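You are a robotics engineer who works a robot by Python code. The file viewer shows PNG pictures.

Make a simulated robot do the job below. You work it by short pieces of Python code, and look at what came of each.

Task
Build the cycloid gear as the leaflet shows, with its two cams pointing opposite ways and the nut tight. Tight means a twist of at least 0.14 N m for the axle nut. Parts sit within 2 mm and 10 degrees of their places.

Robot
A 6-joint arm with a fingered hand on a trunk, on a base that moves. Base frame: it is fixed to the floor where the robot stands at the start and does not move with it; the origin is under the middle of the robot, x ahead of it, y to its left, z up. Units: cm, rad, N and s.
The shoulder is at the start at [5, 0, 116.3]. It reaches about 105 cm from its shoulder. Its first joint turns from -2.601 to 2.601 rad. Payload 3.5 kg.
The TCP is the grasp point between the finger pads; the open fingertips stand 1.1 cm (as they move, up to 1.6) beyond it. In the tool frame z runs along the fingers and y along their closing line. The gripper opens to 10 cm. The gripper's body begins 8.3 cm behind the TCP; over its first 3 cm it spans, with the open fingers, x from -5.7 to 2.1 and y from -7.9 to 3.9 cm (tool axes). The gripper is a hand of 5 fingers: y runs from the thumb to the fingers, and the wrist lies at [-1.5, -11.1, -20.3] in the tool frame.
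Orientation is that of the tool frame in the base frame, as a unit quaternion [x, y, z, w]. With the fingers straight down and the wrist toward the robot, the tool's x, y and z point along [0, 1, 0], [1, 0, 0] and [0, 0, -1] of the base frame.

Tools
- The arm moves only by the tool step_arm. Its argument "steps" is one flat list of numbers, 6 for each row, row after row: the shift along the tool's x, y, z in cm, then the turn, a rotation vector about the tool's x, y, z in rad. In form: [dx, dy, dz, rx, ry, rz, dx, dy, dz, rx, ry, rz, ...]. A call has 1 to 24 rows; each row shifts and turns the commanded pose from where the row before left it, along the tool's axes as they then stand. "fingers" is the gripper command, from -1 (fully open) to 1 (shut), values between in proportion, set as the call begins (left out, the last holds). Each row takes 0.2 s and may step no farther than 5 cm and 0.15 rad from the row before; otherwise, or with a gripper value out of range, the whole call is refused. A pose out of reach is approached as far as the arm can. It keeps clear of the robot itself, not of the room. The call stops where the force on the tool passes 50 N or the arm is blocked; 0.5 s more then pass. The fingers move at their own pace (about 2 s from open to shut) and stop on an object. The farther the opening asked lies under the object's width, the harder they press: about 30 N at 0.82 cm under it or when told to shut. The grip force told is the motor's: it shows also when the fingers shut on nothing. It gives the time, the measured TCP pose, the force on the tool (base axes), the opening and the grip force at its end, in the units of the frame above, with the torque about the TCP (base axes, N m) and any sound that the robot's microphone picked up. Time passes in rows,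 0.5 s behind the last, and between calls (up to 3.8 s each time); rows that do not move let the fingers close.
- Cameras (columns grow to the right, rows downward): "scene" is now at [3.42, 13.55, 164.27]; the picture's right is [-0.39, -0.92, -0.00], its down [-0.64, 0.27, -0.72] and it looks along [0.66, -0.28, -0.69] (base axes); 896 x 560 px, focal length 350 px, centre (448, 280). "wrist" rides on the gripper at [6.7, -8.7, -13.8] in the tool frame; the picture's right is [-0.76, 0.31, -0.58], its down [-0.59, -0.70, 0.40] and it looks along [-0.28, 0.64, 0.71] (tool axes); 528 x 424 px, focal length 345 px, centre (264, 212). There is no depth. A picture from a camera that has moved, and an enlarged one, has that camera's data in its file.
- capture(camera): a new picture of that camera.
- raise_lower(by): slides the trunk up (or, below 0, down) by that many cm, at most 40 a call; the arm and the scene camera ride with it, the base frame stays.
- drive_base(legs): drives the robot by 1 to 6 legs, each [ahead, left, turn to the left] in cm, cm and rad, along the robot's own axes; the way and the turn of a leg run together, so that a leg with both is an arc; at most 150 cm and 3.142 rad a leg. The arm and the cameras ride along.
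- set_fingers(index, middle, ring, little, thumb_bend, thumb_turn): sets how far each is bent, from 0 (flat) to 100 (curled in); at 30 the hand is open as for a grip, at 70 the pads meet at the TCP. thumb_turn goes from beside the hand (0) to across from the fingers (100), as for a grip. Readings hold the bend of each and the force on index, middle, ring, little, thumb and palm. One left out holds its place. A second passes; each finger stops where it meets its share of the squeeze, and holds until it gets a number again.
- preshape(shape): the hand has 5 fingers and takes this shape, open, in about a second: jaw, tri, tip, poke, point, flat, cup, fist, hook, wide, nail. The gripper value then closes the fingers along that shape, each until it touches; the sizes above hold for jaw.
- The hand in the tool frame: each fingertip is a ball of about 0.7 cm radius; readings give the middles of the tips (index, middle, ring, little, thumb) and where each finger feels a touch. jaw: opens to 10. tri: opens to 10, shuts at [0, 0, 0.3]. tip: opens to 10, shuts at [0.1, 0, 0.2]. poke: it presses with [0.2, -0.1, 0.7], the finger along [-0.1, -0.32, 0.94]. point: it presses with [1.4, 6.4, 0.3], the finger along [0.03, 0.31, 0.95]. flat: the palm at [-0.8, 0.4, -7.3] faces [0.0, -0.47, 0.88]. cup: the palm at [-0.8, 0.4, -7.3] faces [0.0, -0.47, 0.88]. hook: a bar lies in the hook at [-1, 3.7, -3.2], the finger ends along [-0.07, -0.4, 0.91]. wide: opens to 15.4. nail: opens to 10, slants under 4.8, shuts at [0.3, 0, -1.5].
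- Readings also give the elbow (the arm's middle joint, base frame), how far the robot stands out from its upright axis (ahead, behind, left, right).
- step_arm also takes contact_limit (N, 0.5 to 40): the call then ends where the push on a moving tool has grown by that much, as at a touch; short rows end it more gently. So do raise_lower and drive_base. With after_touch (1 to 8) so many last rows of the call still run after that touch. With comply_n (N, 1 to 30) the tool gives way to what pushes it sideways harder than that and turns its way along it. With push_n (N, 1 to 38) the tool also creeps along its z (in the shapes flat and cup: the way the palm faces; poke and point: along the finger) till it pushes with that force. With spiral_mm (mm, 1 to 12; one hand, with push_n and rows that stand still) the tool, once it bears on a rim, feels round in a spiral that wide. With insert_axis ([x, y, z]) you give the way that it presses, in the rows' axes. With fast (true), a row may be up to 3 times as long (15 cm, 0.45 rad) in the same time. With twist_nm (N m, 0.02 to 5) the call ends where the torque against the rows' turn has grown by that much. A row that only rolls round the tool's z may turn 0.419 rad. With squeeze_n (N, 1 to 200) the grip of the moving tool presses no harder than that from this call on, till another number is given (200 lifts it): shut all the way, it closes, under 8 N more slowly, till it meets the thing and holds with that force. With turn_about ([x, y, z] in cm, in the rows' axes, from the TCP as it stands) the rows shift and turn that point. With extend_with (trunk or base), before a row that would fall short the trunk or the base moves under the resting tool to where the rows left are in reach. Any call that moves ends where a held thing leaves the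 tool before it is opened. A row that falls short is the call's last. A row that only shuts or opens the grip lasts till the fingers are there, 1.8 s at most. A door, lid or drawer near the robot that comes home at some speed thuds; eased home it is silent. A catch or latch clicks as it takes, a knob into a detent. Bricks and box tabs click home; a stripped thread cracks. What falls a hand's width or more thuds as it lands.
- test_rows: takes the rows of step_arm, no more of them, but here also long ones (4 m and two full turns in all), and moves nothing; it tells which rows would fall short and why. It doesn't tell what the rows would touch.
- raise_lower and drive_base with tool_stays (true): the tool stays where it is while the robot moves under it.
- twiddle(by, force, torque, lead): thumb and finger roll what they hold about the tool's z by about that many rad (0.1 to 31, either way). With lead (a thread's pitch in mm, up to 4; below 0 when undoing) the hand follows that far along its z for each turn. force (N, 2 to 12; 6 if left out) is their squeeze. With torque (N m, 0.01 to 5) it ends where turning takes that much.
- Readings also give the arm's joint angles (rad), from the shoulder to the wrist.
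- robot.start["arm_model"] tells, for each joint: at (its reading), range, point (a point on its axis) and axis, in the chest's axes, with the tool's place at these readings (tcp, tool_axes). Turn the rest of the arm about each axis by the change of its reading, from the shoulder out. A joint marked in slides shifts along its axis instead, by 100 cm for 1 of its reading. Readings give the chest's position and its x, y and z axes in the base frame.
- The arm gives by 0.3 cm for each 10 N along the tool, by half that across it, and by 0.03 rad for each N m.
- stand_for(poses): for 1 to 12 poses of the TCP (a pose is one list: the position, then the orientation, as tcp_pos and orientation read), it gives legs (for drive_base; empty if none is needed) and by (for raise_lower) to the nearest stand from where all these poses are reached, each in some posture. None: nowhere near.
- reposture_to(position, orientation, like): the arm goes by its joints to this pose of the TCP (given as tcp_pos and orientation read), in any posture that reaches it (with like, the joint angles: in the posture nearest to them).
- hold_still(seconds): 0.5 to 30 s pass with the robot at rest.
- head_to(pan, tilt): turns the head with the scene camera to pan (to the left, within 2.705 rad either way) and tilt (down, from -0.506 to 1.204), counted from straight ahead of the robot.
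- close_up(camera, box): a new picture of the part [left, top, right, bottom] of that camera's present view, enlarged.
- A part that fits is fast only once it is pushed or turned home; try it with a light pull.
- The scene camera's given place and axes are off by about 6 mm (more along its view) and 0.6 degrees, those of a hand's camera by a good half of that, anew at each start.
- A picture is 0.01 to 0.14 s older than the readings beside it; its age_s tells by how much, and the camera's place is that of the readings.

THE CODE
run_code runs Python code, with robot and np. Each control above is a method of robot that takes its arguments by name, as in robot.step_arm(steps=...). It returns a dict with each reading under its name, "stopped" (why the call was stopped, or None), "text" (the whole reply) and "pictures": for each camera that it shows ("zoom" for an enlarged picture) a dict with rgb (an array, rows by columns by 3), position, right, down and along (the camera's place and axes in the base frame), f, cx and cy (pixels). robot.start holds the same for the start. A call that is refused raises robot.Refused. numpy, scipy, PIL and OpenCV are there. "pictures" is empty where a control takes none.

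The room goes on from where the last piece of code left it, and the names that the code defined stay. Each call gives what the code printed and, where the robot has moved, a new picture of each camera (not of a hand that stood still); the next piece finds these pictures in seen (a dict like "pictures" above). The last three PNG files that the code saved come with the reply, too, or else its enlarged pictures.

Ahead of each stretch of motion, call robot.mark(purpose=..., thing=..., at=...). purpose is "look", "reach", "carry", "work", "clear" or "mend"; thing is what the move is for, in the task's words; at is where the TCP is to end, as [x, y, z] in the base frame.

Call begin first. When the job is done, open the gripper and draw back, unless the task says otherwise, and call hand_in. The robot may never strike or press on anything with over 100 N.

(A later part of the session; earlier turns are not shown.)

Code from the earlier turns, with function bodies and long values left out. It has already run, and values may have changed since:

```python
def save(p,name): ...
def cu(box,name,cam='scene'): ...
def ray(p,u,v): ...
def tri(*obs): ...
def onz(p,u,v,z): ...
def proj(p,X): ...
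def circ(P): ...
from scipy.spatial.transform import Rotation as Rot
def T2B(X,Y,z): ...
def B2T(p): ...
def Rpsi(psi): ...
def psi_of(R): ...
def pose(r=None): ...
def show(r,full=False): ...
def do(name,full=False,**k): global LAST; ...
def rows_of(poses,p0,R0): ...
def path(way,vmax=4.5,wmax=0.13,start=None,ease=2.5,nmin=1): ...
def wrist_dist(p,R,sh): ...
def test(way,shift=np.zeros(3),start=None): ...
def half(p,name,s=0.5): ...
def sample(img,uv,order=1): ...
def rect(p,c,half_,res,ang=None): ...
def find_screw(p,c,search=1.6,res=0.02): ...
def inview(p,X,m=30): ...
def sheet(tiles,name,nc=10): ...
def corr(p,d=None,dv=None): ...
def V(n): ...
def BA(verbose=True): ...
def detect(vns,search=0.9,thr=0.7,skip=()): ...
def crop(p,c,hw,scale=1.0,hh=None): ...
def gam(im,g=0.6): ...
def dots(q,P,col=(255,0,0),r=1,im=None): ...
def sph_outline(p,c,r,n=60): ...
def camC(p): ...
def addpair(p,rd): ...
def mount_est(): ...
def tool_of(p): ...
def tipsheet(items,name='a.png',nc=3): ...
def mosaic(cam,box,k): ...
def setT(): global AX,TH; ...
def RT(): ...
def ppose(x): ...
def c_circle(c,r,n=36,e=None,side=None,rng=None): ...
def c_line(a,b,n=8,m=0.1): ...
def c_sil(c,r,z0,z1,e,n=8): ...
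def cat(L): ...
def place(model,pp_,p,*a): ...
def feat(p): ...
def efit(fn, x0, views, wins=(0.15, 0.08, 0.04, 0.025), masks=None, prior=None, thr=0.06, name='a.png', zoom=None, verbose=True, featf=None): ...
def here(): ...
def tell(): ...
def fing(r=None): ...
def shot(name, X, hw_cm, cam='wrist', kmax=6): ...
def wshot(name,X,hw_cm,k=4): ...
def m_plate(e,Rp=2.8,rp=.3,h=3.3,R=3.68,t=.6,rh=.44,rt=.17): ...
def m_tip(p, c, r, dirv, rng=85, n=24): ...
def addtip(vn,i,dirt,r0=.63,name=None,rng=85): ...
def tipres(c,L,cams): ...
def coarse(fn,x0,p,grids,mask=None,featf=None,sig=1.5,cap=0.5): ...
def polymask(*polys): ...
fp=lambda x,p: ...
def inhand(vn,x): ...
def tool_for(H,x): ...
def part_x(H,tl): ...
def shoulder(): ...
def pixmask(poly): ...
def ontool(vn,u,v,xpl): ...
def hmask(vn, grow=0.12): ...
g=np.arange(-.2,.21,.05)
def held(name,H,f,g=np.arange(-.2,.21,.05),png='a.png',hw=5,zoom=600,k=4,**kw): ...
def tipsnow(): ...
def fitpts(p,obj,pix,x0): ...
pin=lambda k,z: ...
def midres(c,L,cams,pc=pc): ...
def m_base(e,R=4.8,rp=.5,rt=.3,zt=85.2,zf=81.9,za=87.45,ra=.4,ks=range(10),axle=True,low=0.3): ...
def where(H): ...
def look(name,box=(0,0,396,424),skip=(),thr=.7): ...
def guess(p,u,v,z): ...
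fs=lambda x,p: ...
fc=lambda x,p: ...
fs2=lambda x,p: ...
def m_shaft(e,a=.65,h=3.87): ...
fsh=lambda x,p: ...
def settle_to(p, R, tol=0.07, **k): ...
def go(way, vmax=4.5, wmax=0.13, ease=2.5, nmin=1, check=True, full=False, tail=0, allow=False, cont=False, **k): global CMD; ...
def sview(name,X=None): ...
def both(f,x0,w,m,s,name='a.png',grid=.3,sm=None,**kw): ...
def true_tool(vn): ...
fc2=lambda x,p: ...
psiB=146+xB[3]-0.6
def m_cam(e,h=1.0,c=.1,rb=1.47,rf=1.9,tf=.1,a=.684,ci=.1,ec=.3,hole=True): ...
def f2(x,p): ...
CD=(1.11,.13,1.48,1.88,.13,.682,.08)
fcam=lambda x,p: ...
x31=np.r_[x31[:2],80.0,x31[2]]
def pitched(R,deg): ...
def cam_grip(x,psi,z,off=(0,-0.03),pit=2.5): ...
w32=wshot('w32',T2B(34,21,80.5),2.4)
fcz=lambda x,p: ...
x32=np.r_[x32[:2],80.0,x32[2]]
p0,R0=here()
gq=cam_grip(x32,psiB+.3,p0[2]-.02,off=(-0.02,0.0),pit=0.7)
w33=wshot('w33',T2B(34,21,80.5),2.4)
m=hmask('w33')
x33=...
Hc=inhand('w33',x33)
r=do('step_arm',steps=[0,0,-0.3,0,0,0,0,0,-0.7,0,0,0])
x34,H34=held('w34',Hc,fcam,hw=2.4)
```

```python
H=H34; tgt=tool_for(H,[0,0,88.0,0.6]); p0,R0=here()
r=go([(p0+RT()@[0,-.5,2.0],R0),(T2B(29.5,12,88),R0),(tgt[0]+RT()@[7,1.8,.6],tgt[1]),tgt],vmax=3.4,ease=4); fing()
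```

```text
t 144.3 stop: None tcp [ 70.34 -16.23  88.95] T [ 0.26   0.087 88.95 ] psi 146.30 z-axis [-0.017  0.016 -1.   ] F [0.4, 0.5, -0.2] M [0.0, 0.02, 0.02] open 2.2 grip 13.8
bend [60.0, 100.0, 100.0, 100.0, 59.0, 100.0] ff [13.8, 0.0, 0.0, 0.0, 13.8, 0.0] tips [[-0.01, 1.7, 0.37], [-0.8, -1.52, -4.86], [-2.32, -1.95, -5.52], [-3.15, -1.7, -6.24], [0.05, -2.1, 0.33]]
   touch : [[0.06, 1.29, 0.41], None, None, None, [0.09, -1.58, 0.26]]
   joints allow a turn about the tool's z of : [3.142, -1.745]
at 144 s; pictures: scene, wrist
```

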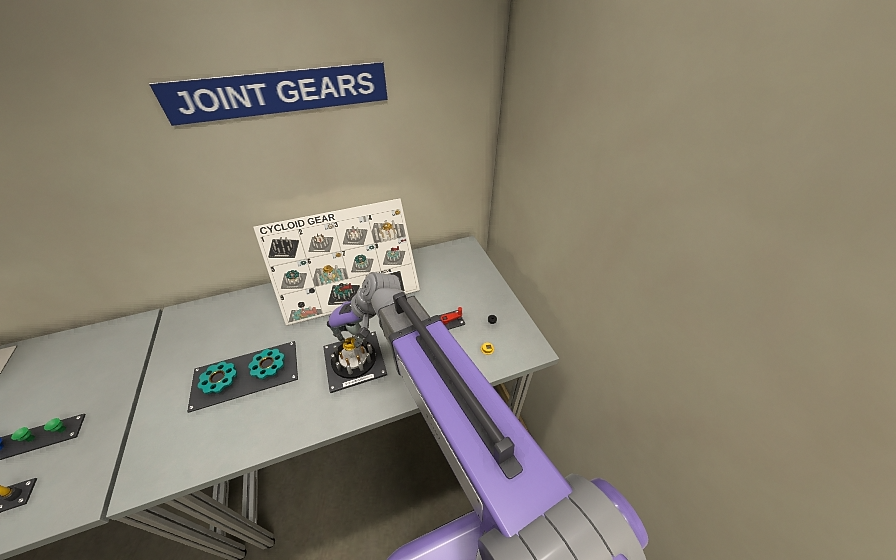

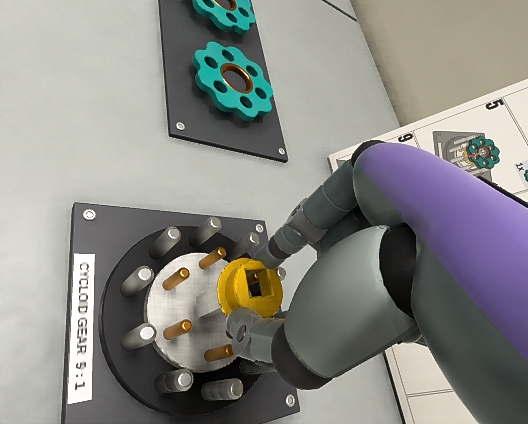

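```python
s11=sview('s11'); w35,m=look('w35'); s11=V('s11'); tell()
q=crop(w35,proj(w35,T2B(0,0,87.5)),260,1.7); save(q,'b.png')
q=crop(s11,proj(s11,T2B(0,0,87.5)),130,3.4); save(q,'c.png')
x0=part_x(H,true_tool('w35')); print(x0)
x35=efit(fcam,coarse(fcam,x0,w35,[(0,g),(1,g)],m),[w35],wins=(.08,.06,.04,.03),masks=[m],zoom=700)
```

```text
s11 marks ['bBL', 'bBR', 'bFR', 'bFL', 'dBR', 'dFR', 'cFR']
  view shift [-0.008  0.     0.011] [ 0.003 -0.007  0.004]
w35 marks ['bBL', 'bBR', 'bFL', 'dBR', 'dFR']
  view shift [ 0.013 -0.062 -0.058] [0.023 0.009 0.002]
tool T [ 0.21   0.105 88.843] psi 146.43 z-axis(T) deg [-0.69  -1.328]
[ 0.05  -0.089 87.888  0.675  0.226 -0.143]
  pts 144 matched 103 inliers 102 rms mm 0.102
  x [ 0.036 -0.01  87.808  1.194  0.529  0.85 ] 
  sd [0.02  0.04  0.055 0.954 0.491 0.613]
at 144 s; pictures: b.png, c.png, a.png
```

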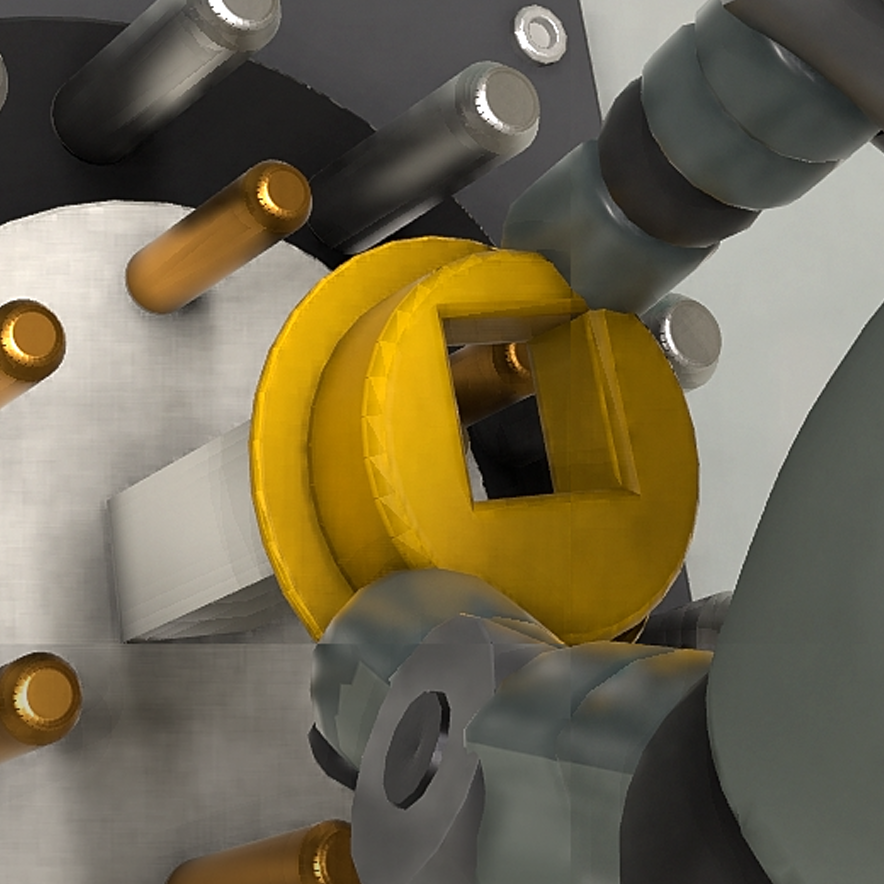

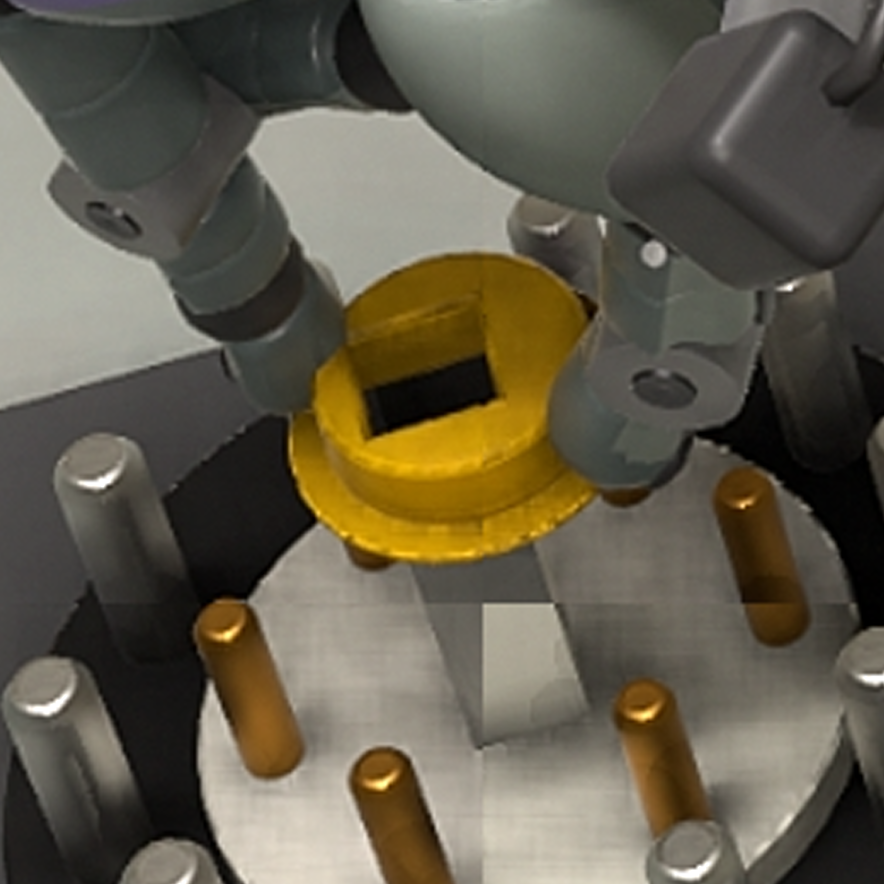

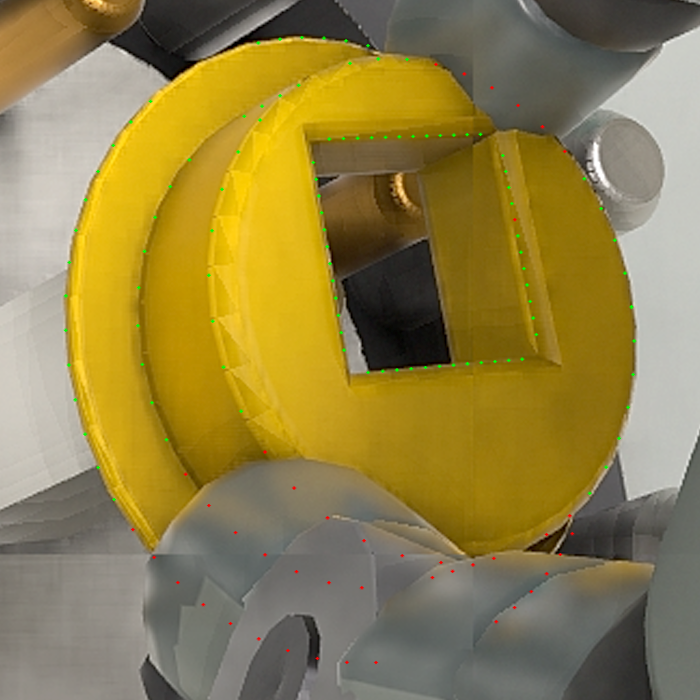

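```python
def m_cam2(e,cb=.1):
    a=CD[5]; C=np.array([[a,a],[-a,a],[-a,-a],[a,-a]]); N=np.array([[0,1],[-1,0],[0,-1],[1,0]]); L=[m_cam(e,*CD)]
    for i in range(4):
        if e[:2]@N[i]<0:   # far wall: its lower edge, where it can be seen through the top opening
            P,T=c_line([*C[i],cb],[*C[(i+1)%4],cb],16,.04); d=e-P; Q=P+d*((1.03-cb)/d[:,2:]); k=(abs(Q[:,:2]).max(1)<a-.06)
            P[~k]=P[k][0] if k.any() else P[~k]; L.append((P,T))
    return cat(L)
def smask(vn,wn):
    # hand model of the wrist view wn, applied to another camera
    return hmask(wn)
sm=hmask('w35')
x=efit(lambda x,p:place(m_cam2,ppose(x[:6]),p,x[6]),np.r_[x35,.1],[w35,s11],wins=(.08,.06,.04,.03),masks=[m,sm]); x35=x[:6]; CB=x[6]
fcam=lambda x,p:place(m_cam2,ppose(x),p,CB)
H35=inhand('w35',x35); print(H35[0])
xSh=efit(fsh,[-.03,-.04,82.79,.6],[w35,s11],wins=(.08,.05,.04),masks=[lambda p,P,uv:P[:,2]<84.6,lambda p,P,uv:P[:,2]<84.6],name='b.png',zoom=450)
```

```text
pts 176 matched 133 inliers 129 rms mm 0.091
  pts 176 matched 132 inliers 122 rms mm 0.156
  x [ 0.031 -0.007 87.801  1.918  0.521  1.101  0.108] 
  sd [0.009 0.022 0.029 0.437 0.35  0.422 0.016]
[0.12  0.073 1.123]
  pts 96 matched 43 inliers 41 rms mm 0.070
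  pts 96 matched 39 inliers 33 rms mm 0.170
  x [-0.02  -0.047 82.965 -0.336] 
  sd [0.011 0.032 0.066 0.478]
at 144 s; pictures: a.png, b.png
```

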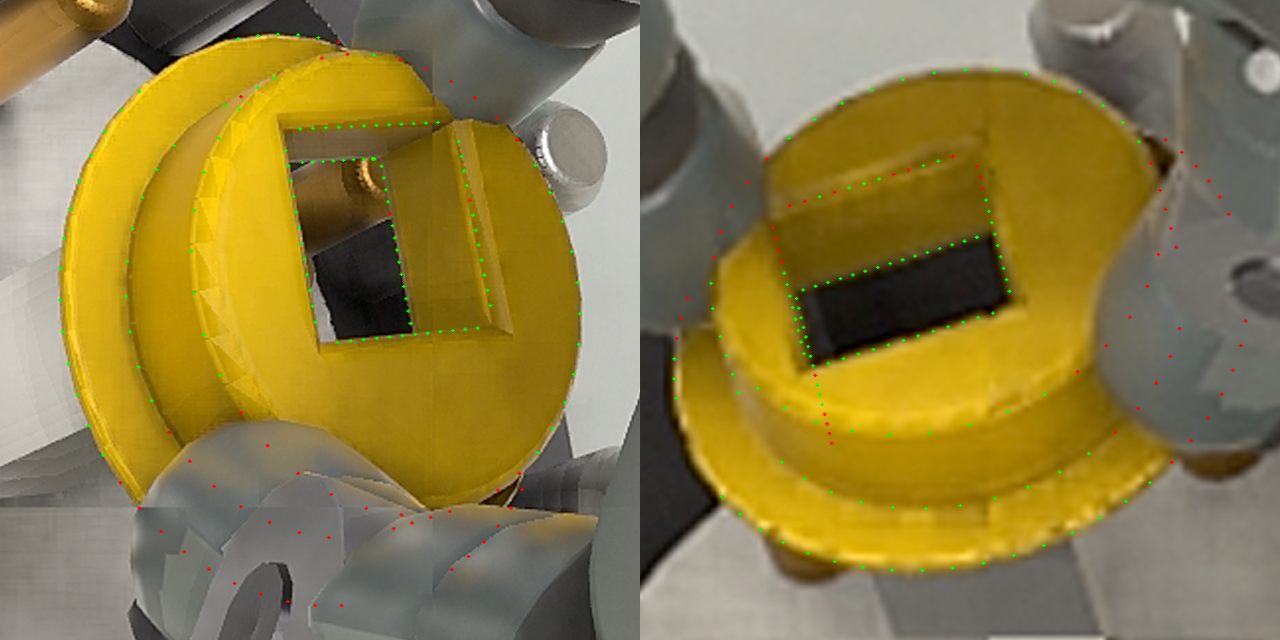

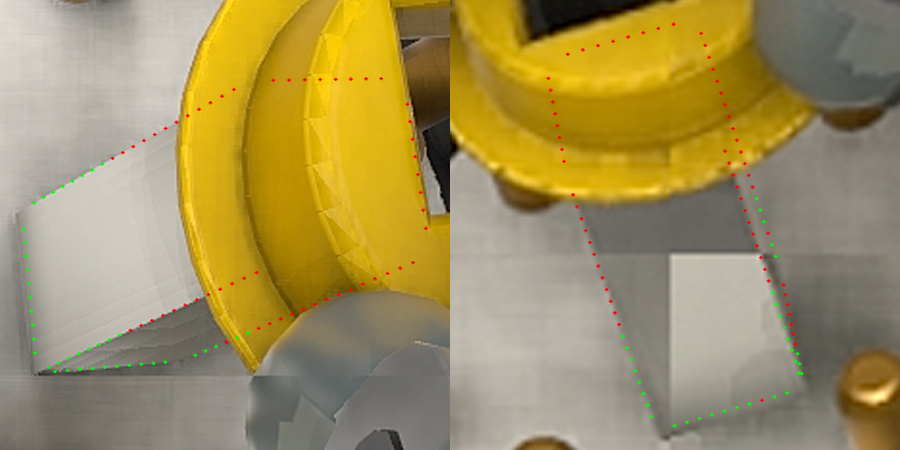

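```python
H=H35; CMD=true_tool('w35'); SX=[-0.025,-0.035]
r=go([tool_for(H,[*SX,86.95,0.3])],vmax=.3,ease=1,cont=True,contact_limit=2.5)
```

```text
t 145.3 stop: None tcp [ 70.42 -16.2   88.12] T [ 0.207  0.154 88.12 ] psi 144.93 z-axis [-0.03   0.003 -1.   ] F [0.3, -0.4, -1.2] M [0.02, 0.0, 0.01] open 2.2 grip 14.2
at 145 s; pictures: scene, wrist
```

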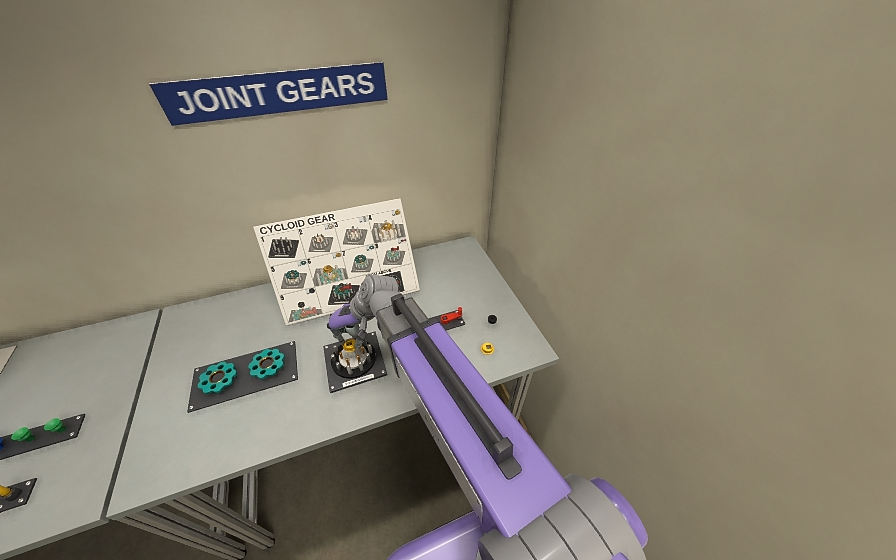

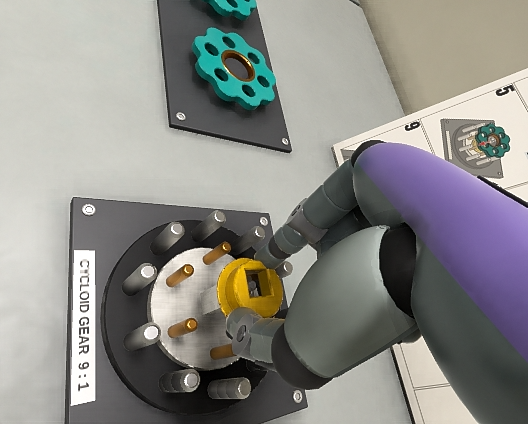

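```python
def measure(tag,H,f,grid=.15,scene=True,zoom=520,name='a.png',extra=None,prior=None):
    s=sview('s'+tag) if scene else None; w,m=look('w'+tag); s=V('s'+tag) if scene else None
    x0=part_x(H,true_tool('w'+tag)); print('expected',x0); gg=np.arange(-grid,grid+.01,.05)
    mm=m if extra is None else (lambda p,P,uv:m(p,P,uv)&extra(p,P,uv))
    x=efit(f,coarse(f,x0,w,[(0,gg),(1,gg)],mm),[w,s] if scene else [w],wins=(.08,.06,.04,.03),masks=[mm,mm],zoom=zoom,name=name,prior=prior)
    Hn=inhand('w'+tag,x); print('in hand',Hn[0],'turned',np.degrees(Rot.from_matrix(Hn[1]@H[1].T).as_rotvec())); return x,Hn
x36,H36=measure('36',H,fcam)
```

```text
s36 marks ['bBL', 'bBR', 'bFR', 'bFL', 'dBR', 'dFR', 'cFR']
  view shift [-0.005  0.001  0.009] [ 0.001 -0.003  0.004]
w36 marks ['bBL', 'bBR', 'bFL', 'dBR', 'dFR']
  view shift [ 0.006  0.041 -0.003] [-0.008 -0.005 -0.04 ]
expected [-0.018  0.058 86.973  0.563  0.087  0.034]
  pts 176 matched 134 inliers 127 rms mm 0.087
  pts 176 matched 122 inliers 113 rms mm 0.137
  x [ 0.011 -0.009 87.079  0.711 -0.089 -0.288] 
  sd [0.008 0.021 0.029 0.396 0.228 0.373]
in hand [0.161 0.009 1.02 ] turned [ 0.368 -0.043 -0.139]
at 145 s; pictures: a.png
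```

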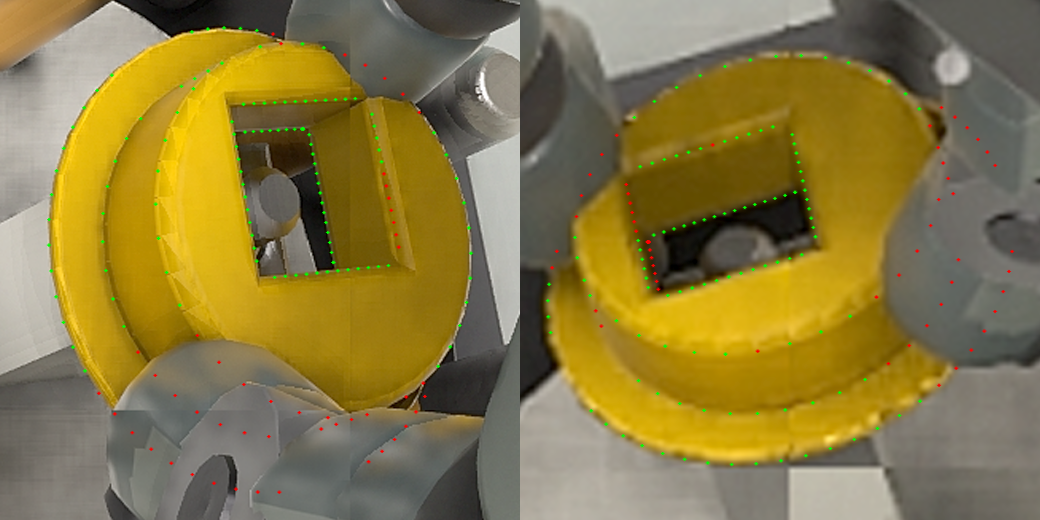

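```python
H=((H35[0]+H36[0])/2,H36[1]); CMD=true_tool('w36')
r=go([tool_for(H,[*SX,86.8,0.3]),tool_for(H,[*SX,85.6,0.3])],vmax=.2,ease=1,cont=True,contact_limit=2.5,allow=True); fing(); where(H)
if not r['stopped']:
    r=go([tool_for(H,[*SX,82.55,0.3])],vmax=.35,ease=2,cont=True,contact_limit=3.5,allow=True); fing(); where(H)
```

```text
t 147.3 stop: None tcp [ 70.35 -16.1   86.65] T [ 0.136  0.059 86.65 ] psi 144.42 z-axis [-0.025  0.007 -1.   ] F [0.2, 0.7, -0.6] M [-0.03, 0.04, 0.02] open 2.19 grip 13.9
bend [60.0, 100.0, 100.0, 100.0, 59.0, 100.0] ff [13.6, 0.1, 0.0, 0.0, 13.6, 0.0] tips [[-0.08, 1.64, 0.33], [-0.8, -1.52, -4.86], [-2.32, -1.95, -5.52], [-3.15, -1.7, -6.24], [0.04, -2.2, 0.35]]
   touch : [[0.01, 1.35, 0.36], None, None, None, [-0.03, -1.68, 0.27]]
   joints allow a turn about the tool's z of : [3.142, -1.745]
part [-0.095 -0.005 85.472  0.115  0.069  0.203]
t 149.9 stop: stopped in row 10: the force on the tool changed by as much as was asked; the commanded pose now lies on the row's line, as far along as the tool got tcp [ 70.33 -16.18  84.01] T [ 0.219  0.06  84.01 ] psi 144.42 z-axis [-0.025  0.007 -1.   ] F [0.1, 0.6, 0.4] M [-0.02, 0.01, 0.03] open 2.18 grip 13.9
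bend [60.0, 100.0, 100.0, 100.0, 60.0, 100.0] ff [13.8, 0.0, 0.0, 0.0, 14.2, 0.1] tips [[-0.08, 1.64, 0.33], [-0.8, -1.52, -4.86], [-2.32, -1.95, -5.52], [-3.15, -1.7, -6.24], [0.04, -2.2, 0.35]]
   touch : [[0.08, 1.36, 0.44], None, None, None, [0.12, -1.71, 0.27]]
   joints allow a turn about the tool's z of : [3.142, -1.92]
   stopped in row 10 : the force on the tool changed by as much as was asked; the commanded pose now lies on the row's line, as far along as the tool got
part [-0.052 -0.158 82.804  0.045  0.053  0.119]
at 150 s; pictures: scene, wrist
```

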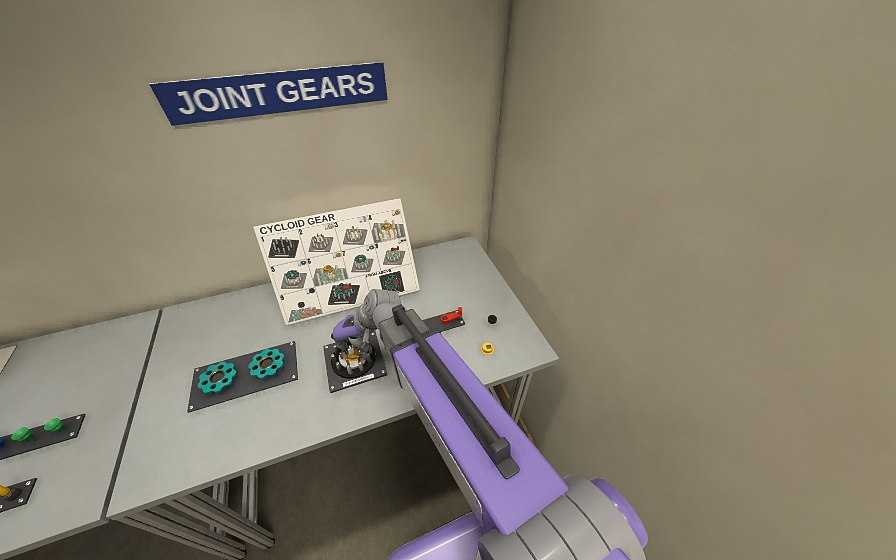

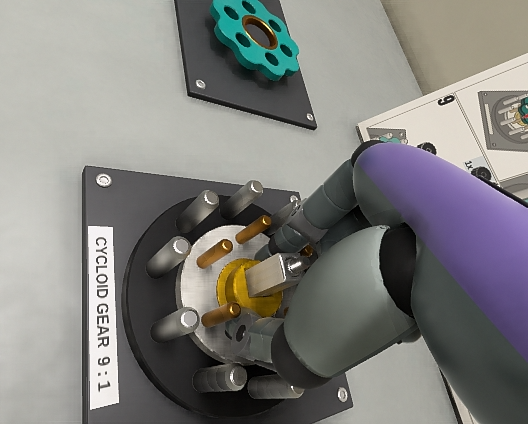

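```python
p0,R0=here(); robot.mark(purpose='clear',thing='first cam',at=list(p0+[0,0,6]))
r=do('step_arm',steps=[0]*6,fingers=0.3); fing()
r=go([(p0+[0,0,3.6],R0),(p0+[0,0,6.0],Rpsi(148))],vmax=1.1,ease=2,contact_limit=8); fing()
```

```text
t 151.6 stop: None tcp [ 70.52 -16.07  84.07] T [ 0.064  0.216 84.07 ] psi 144.42 z-axis [-0.025  0.007 -1.   ] F [2.8, 1.8, 1.5] M [-0.03, 0.05, 0.0] open 3.58 grip 0.1
bend [54.0, 93.0, 95.0, 97.0, 55.0, 100.0] ff [0.1, 0.7, 0.1, 0.0, 3.3, 0.1] tips [[0.02, 2.45, 0.38], [-0.77, -1.27, -3.5], [-2.41, -1.69, -4.27], [-3.29, -1.47, -5.18], [0.05, -2.59, 0.17]]
   mean force : [1.13, 0.82, 0.7]
   touch : [None, [-0.58, 0.05, -2.72], None, None, [0.13, -4.43, -1.18]]
   joints allow a turn about the tool's z of : [3.142, -1.92]
t 154.3 stop: None tcp [ 70.19 -16.25  89.59] T [ 0.322 -0.058 89.59 ] psi 147.80 z-axis [-0.002  0.001 -1.   ] F [-0.1, -0.3, 0.1] M [0.02, -0.01, 0.0] open 3.47 grip 0.1
bend [54.0, 91.0, 94.0, 96.0, 56.0, 100.0] ff [0.0, 0.0, 0.1, 0.0, 0.0, 0.1] tips [[0.02, 2.45, 0.38], [-0.85, -1.09, -3.27], [-2.43, -1.74, -4.1], [-3.33, -1.5, -4.85], [0.01, -2.63, 0.34]]
   joints allow a turn about the tool's z of : [3.142, -1.745]
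at 154 s; pictures: scene, wrist
```

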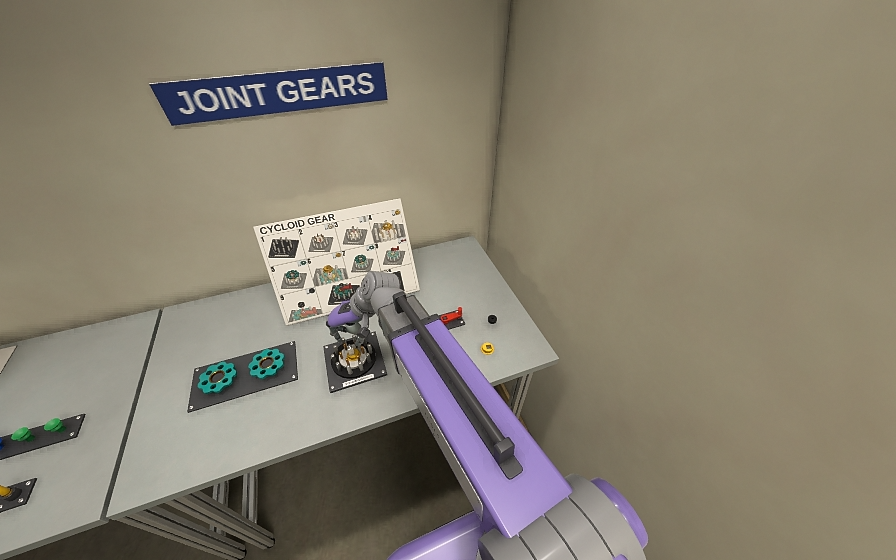

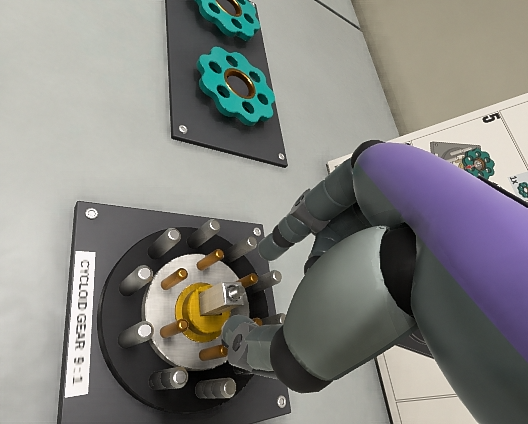

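```python
s37=sview('s37'); w37,m=look('w37'); s37=V('s37')
def m_cam_on(e,base=True):
    h,c,rb,rf,tf,a,ci=CD; ec=.3
    L=[c_circle([ec,0,h-c],rb,40),c_circle([ec,0,tf],rb,16,e,'near',65),c_circle([ec,0,tf*.5],rf,40,e,'near',115)]
    return cat(L)
def f_asm(x,p):  # cam z, yaw, xy; the shaft shares yaw and xy
    return cat([place(m_cam_on,ppose([x[0],x[1],x[2],x[3]]),p),place(lambda e:(lambda PT:(PT[0],PT[1]))(m_shaft(e)),ppose([x[0],x[1],82.79,x[3]]),p)])
xC1=efit(f_asm,[-.02,-.03,82.72,.3],[w37,s37],wins=(.1,.06,.04),masks=[m,m])
xP=efit(fp,[0,0,82.0,-2.5],[w37],wins=(.1,.06,.04,.03),masks=[m],name='b.png',zoom=600)
```

```text
s37 marks ['bBL', 'bBR', 'bFR', 'bFL', 'dBR', 'dFR', 'cFR']
  view shift [-0.005 -0.     0.007] [ 0.003 -0.005  0.002]
w37 marks ['bBL', 'bBR', 'bFL', 'dBR', 'dFR']
  view shift [ 0.004 -0.046 -0.005] [ 0.008 -0.001  0.02 ]
  pts 192 matched 158 inliers 142 rms mm 0.101
  pts 192 matched 158 inliers 110 rms mm 0.163
  x [-0.023 -0.083 82.816 -0.233] 
  sd [0.003 0.01  0.02  0.297]
  pts 226 matched 161 inliers 153 rms mm 0.113
  x [ 0.029 -0.036 82.005 -2.648] 
  sd [0.006 0.011 0.021 0.112]
at 154 s; pictures: a.png, b.png
```

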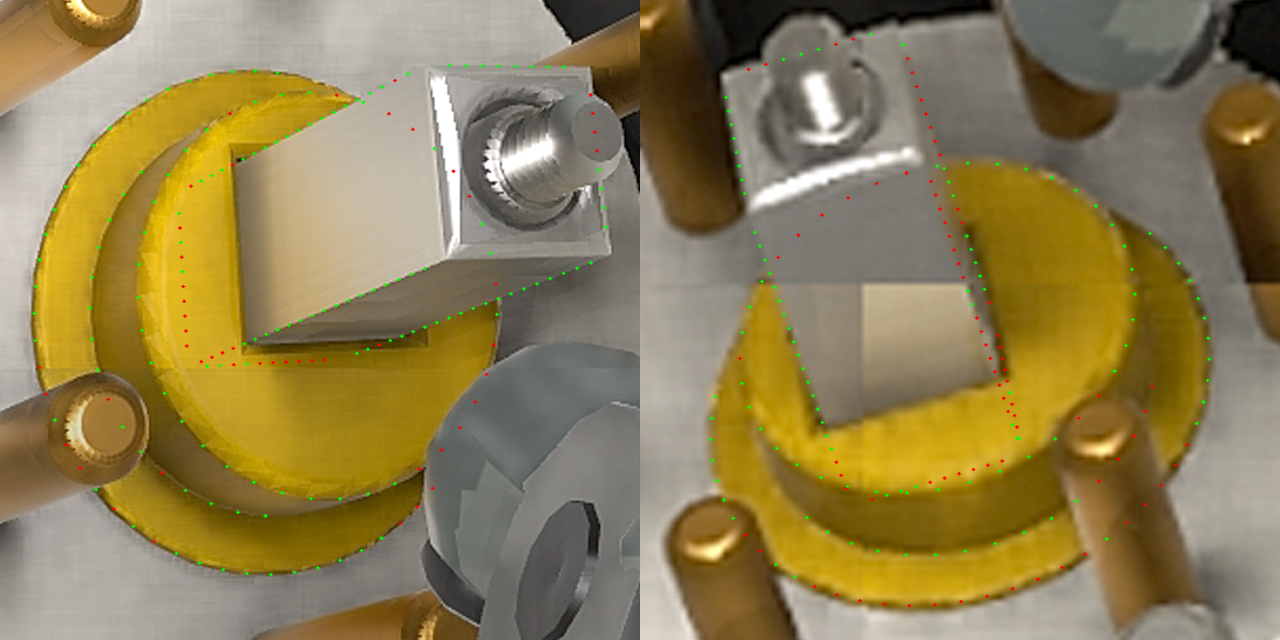

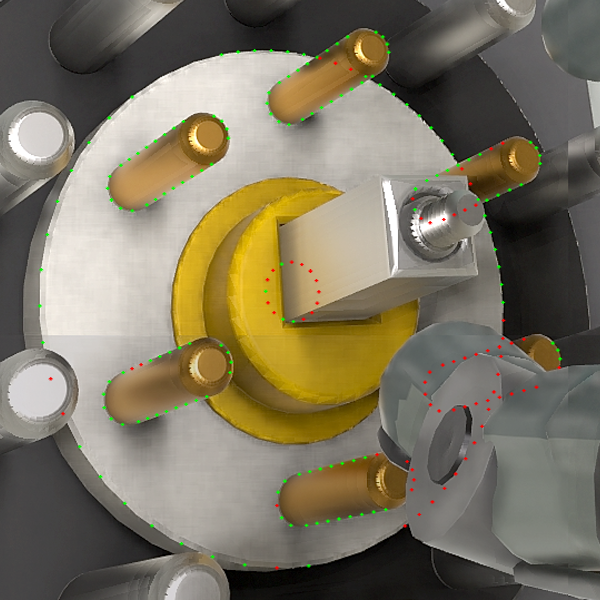

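```python
def cyc(n=108,r=.55,R=4.8,e=.3):
    f=np.linspace(0,2*np.pi,n,endpoint=False); P=np.c_[R*np.cos(f)-e*np.cos(10*f),R*np.sin(f)-e*np.sin(10*f)]; T=np.c_[-R*np.sin(f)+10*e*np.sin(10*f),R*np.cos(f)-10*e*np.cos(10*f)]
    T/=np.linalg.norm(T,axis=1)[:,None]; N=np.c_[T[:,1],-T[:,0]]; return P-r*N,T,N
def m_disc(e,t=.9,r=.55,rh=.72,Rh=2.845,ro=1.85,ri=1.52,c=.06,ec=.3):
    # origin: centre of the underside; valley and hole along +x
    P,T,N=cyc(144,r,4.8,ec); T3=np.c_[T,0*T[:,0]]; d=e[:2]-P; facing=(d*N).sum(1)/np.linalg.norm(d,axis=1)
    L=[(np.c_[P,0*P[:,0]+t-c],T3)]
    B=np.c_[P,0*P[:,0]+c]; k=(facing>.25)&((P@e[:2])/np.linalg.norm(P,axis=1)/np.linalg.norm(e[:2])>.35); B[~k]=L[0][0][~k]; L.append((B[::2],T3[::2]))
    for j in range(6): L.append(c_circle([Rh*np.cos(j*np.pi/3),Rh*np.sin(j*np.pi/3),t-c],rh,20))
    L+=[c_circle([0,0,t],ro,36)]
    return cat(L)
w25,w29,w37,s10,w28=[V(n) for n in('w25','w29','w37','s10','w28')]
fd0=lambda x,p:place(m_disc,ppose(x[:4]),p,*x[4:])
c0=B2T(tri((w37,*(np.array([238,84])*4)),(s10,*((np.array([266.3,362])-[448,280])*7+[s10['cx'],s10['cy']])))[0]); print(c0)
xR=coarse(fd0,[c0[0],c0[1],c0[2]-.9,191.7,.9,.55,.72,2.845,1.85],w37,[(0,np.arange(-.3,.31,.1)),(1,np.arange(-.3,.31,.1)),(3,np.arange(-4,4.1,2))])
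xR=efit(fd0,xR,[w37,w25,s10],wins=(.2,.12,.08,.05),zoom=520)
```

```text
[-21.769   5.855  82.677]
  pts 372 matched 370 inliers 370 rms mm 0.094
  pts 372 matched 372 inliers 371 rms mm 0.070
  pts 372 matched 372 inliers 371 rms mm 0.084
  x [-21.969   6.003  81.763 192.004   0.783   0.564   0.702   2.845   1.875] 
  sd [0.004 0.004 0.007 0.034 0.006 0.002 0.002 0.003 0.003]
at 154 s; pictures: a.png
```

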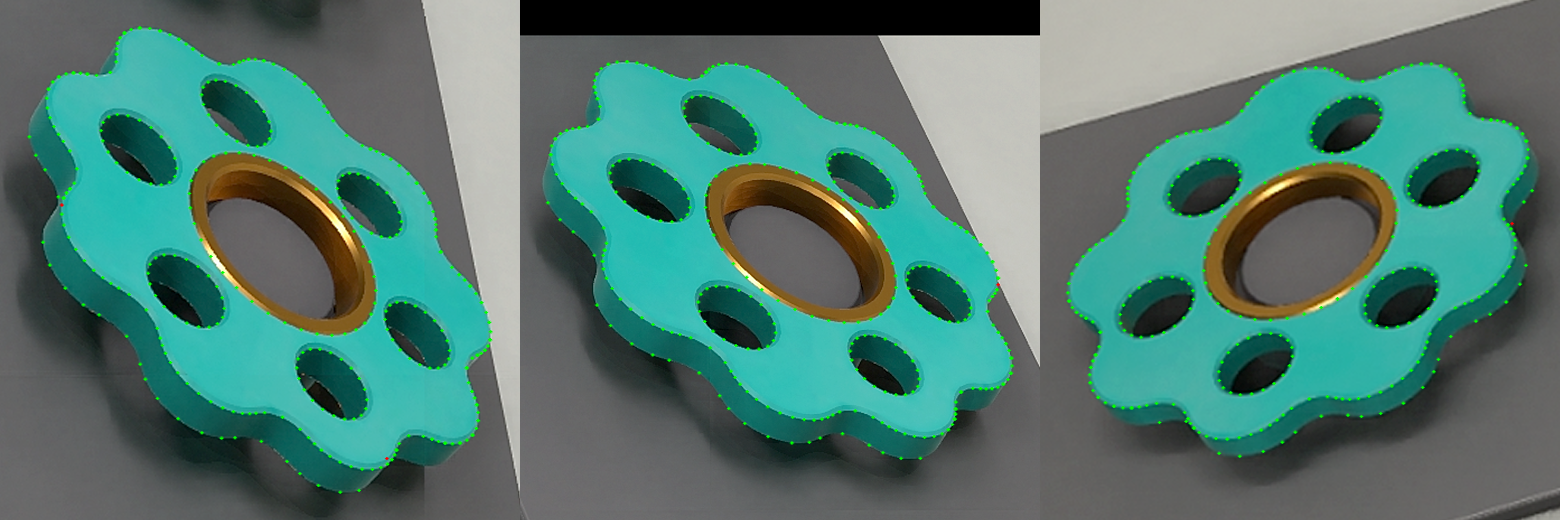

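```python
import inspect
p=robot.capture(camera='scene')['pictures']['scene']
from PIL import Image
Image.fromarray(p['rgb']).save('a.png')
w=robot.capture(camera='wrist')['pictures']['wrist']
Image.fromarray(w['rgb']).save('b.png')
print(B2T(p['position']))
for X in [(-34,6,82),(-22,6,82),(0,0,82),(36,-9,80),(30,4,81),(41.6,-.3,80)]:
    print(X,proj(p,np.array([T2B(*X)])))
```

```text
[  5.004 -59.509 164.25 ]
(-34, 6, 82) [[217.429 381.564]]
(-22, 6, 82) [[266.674 367.145]]
(0, 0, 82) [[352.688 359.899]]
(36, -9, 80) [[485.391 350.414]]
(30, 4, 81) [[449.553 321.084]]
(41.6, -0.3, 80) [[489.707 322.819]]
at 154 s; pictures: a.png, b.png
```

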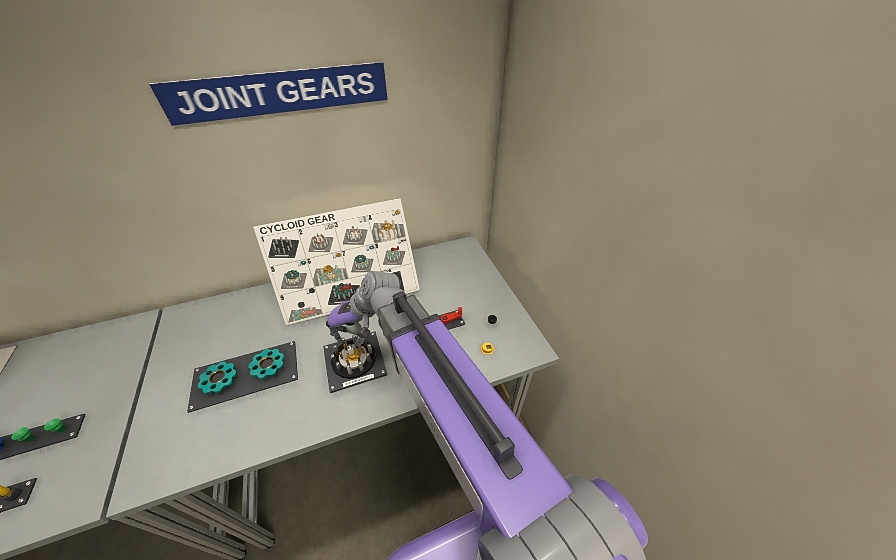

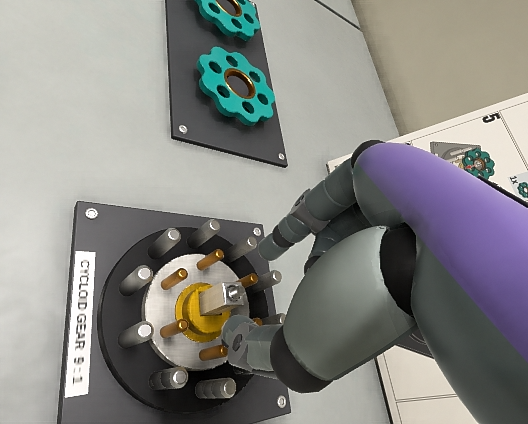

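```python
s=sview('s38',T2B(-17,3,82))
DP=[0.783,0.564,0.702,2.845,1.875]
fd=lambda x,p:place(m_disc,ppose(x),p,*DP)
fd4=lambda x,p:place(m_disc,ppose([x[0],x[1],81.763,x[2]]),p,*DP)
gg=np.arange(-.4,.41,.1)
x=coarse(fd4,[-34,6,17],s,[(0,gg),(1,gg),(2,np.arange(-60,60,3))])
print(x)
xL3=efit(fd4,x,[s],wins=(.15,.1,.08,.06),name='a.png',zoom=700)
x=coarse(fd4,[-22,6,192],s,[(0,gg),(1,gg),(2,np.arange(-6,6,3))])
xR3=efit(fd4,x,[s],wins=(.15,.1,.08,.06),name='b.png',zoom=700)
```

```text
s38 marks ['bBL', 'bBR', 'bFR', 'bFL', 'dBL', 'dBR', 'dFR', 'dFL']
  view shift [-0.01   0.002  0.01 ] [ 0.004 -0.003 -0.   ]
[-33.9   6.   17. ]
  pts 372 matched 372 inliers 371 rms mm 0.068
  x [-33.958   6.009  17.013] 
  sd [0.003 0.003 0.058]
  pts 372 matched 372 inliers 372 rms mm 0.076
  x [-21.972   6.005 192.002] 
  sd [0.003 0.003 0.06 ]
at 154 s; pictures: a.png, b.png
```

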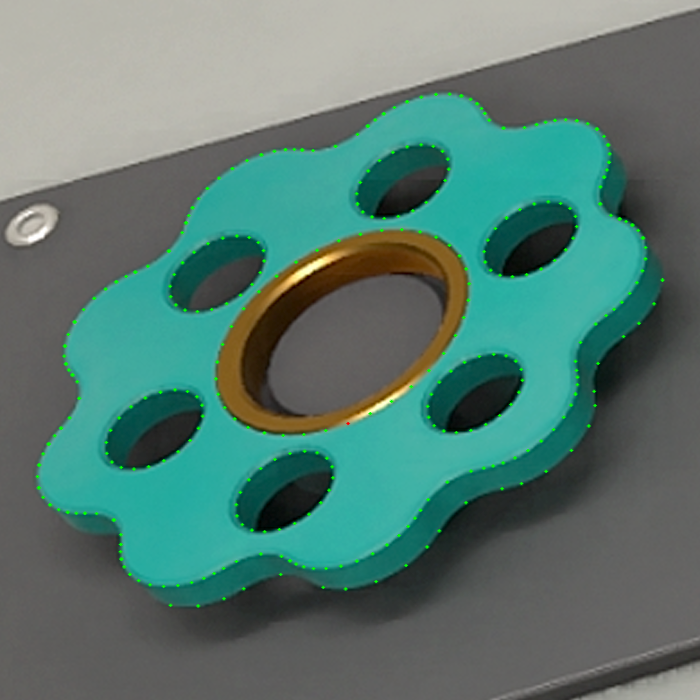

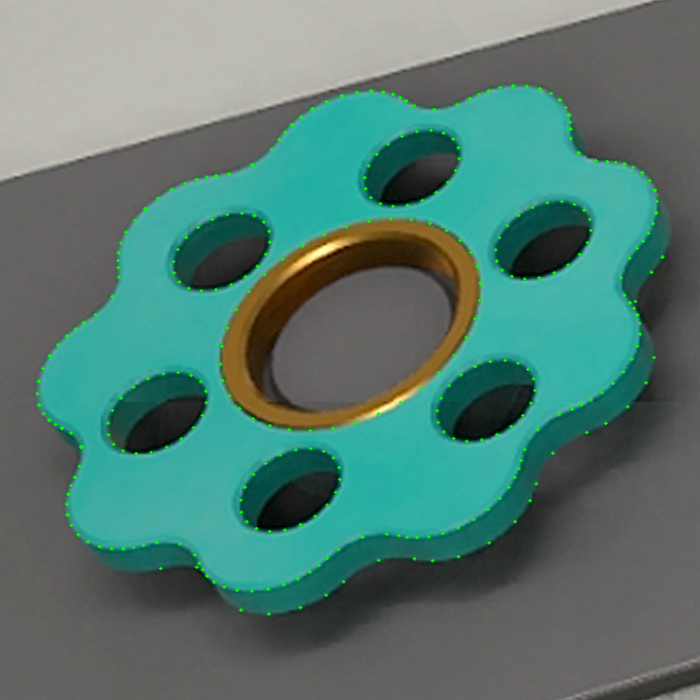

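```python
q=mosaic('scene',[250,195,425,330],6)
Image.fromarray(q['rgb']).save('a.png'); print(q['rgb'].shape)
q=robot.close_up(camera='wrist',box=[400,90,528,210])['pictures']['zoom']
Image.fromarray(q['rgb']).save('b.png')
import glob; print(glob.glob('*.png'))
```

```text
mosaic mismatch 2.0 0.0
(1120, 1792, 3)
['r.png', 'leaf.png', 'a.png', 'c.png', 'l.png', 'z.png', 'b.png']
at 154 s; pictures: a.png, b.png
```

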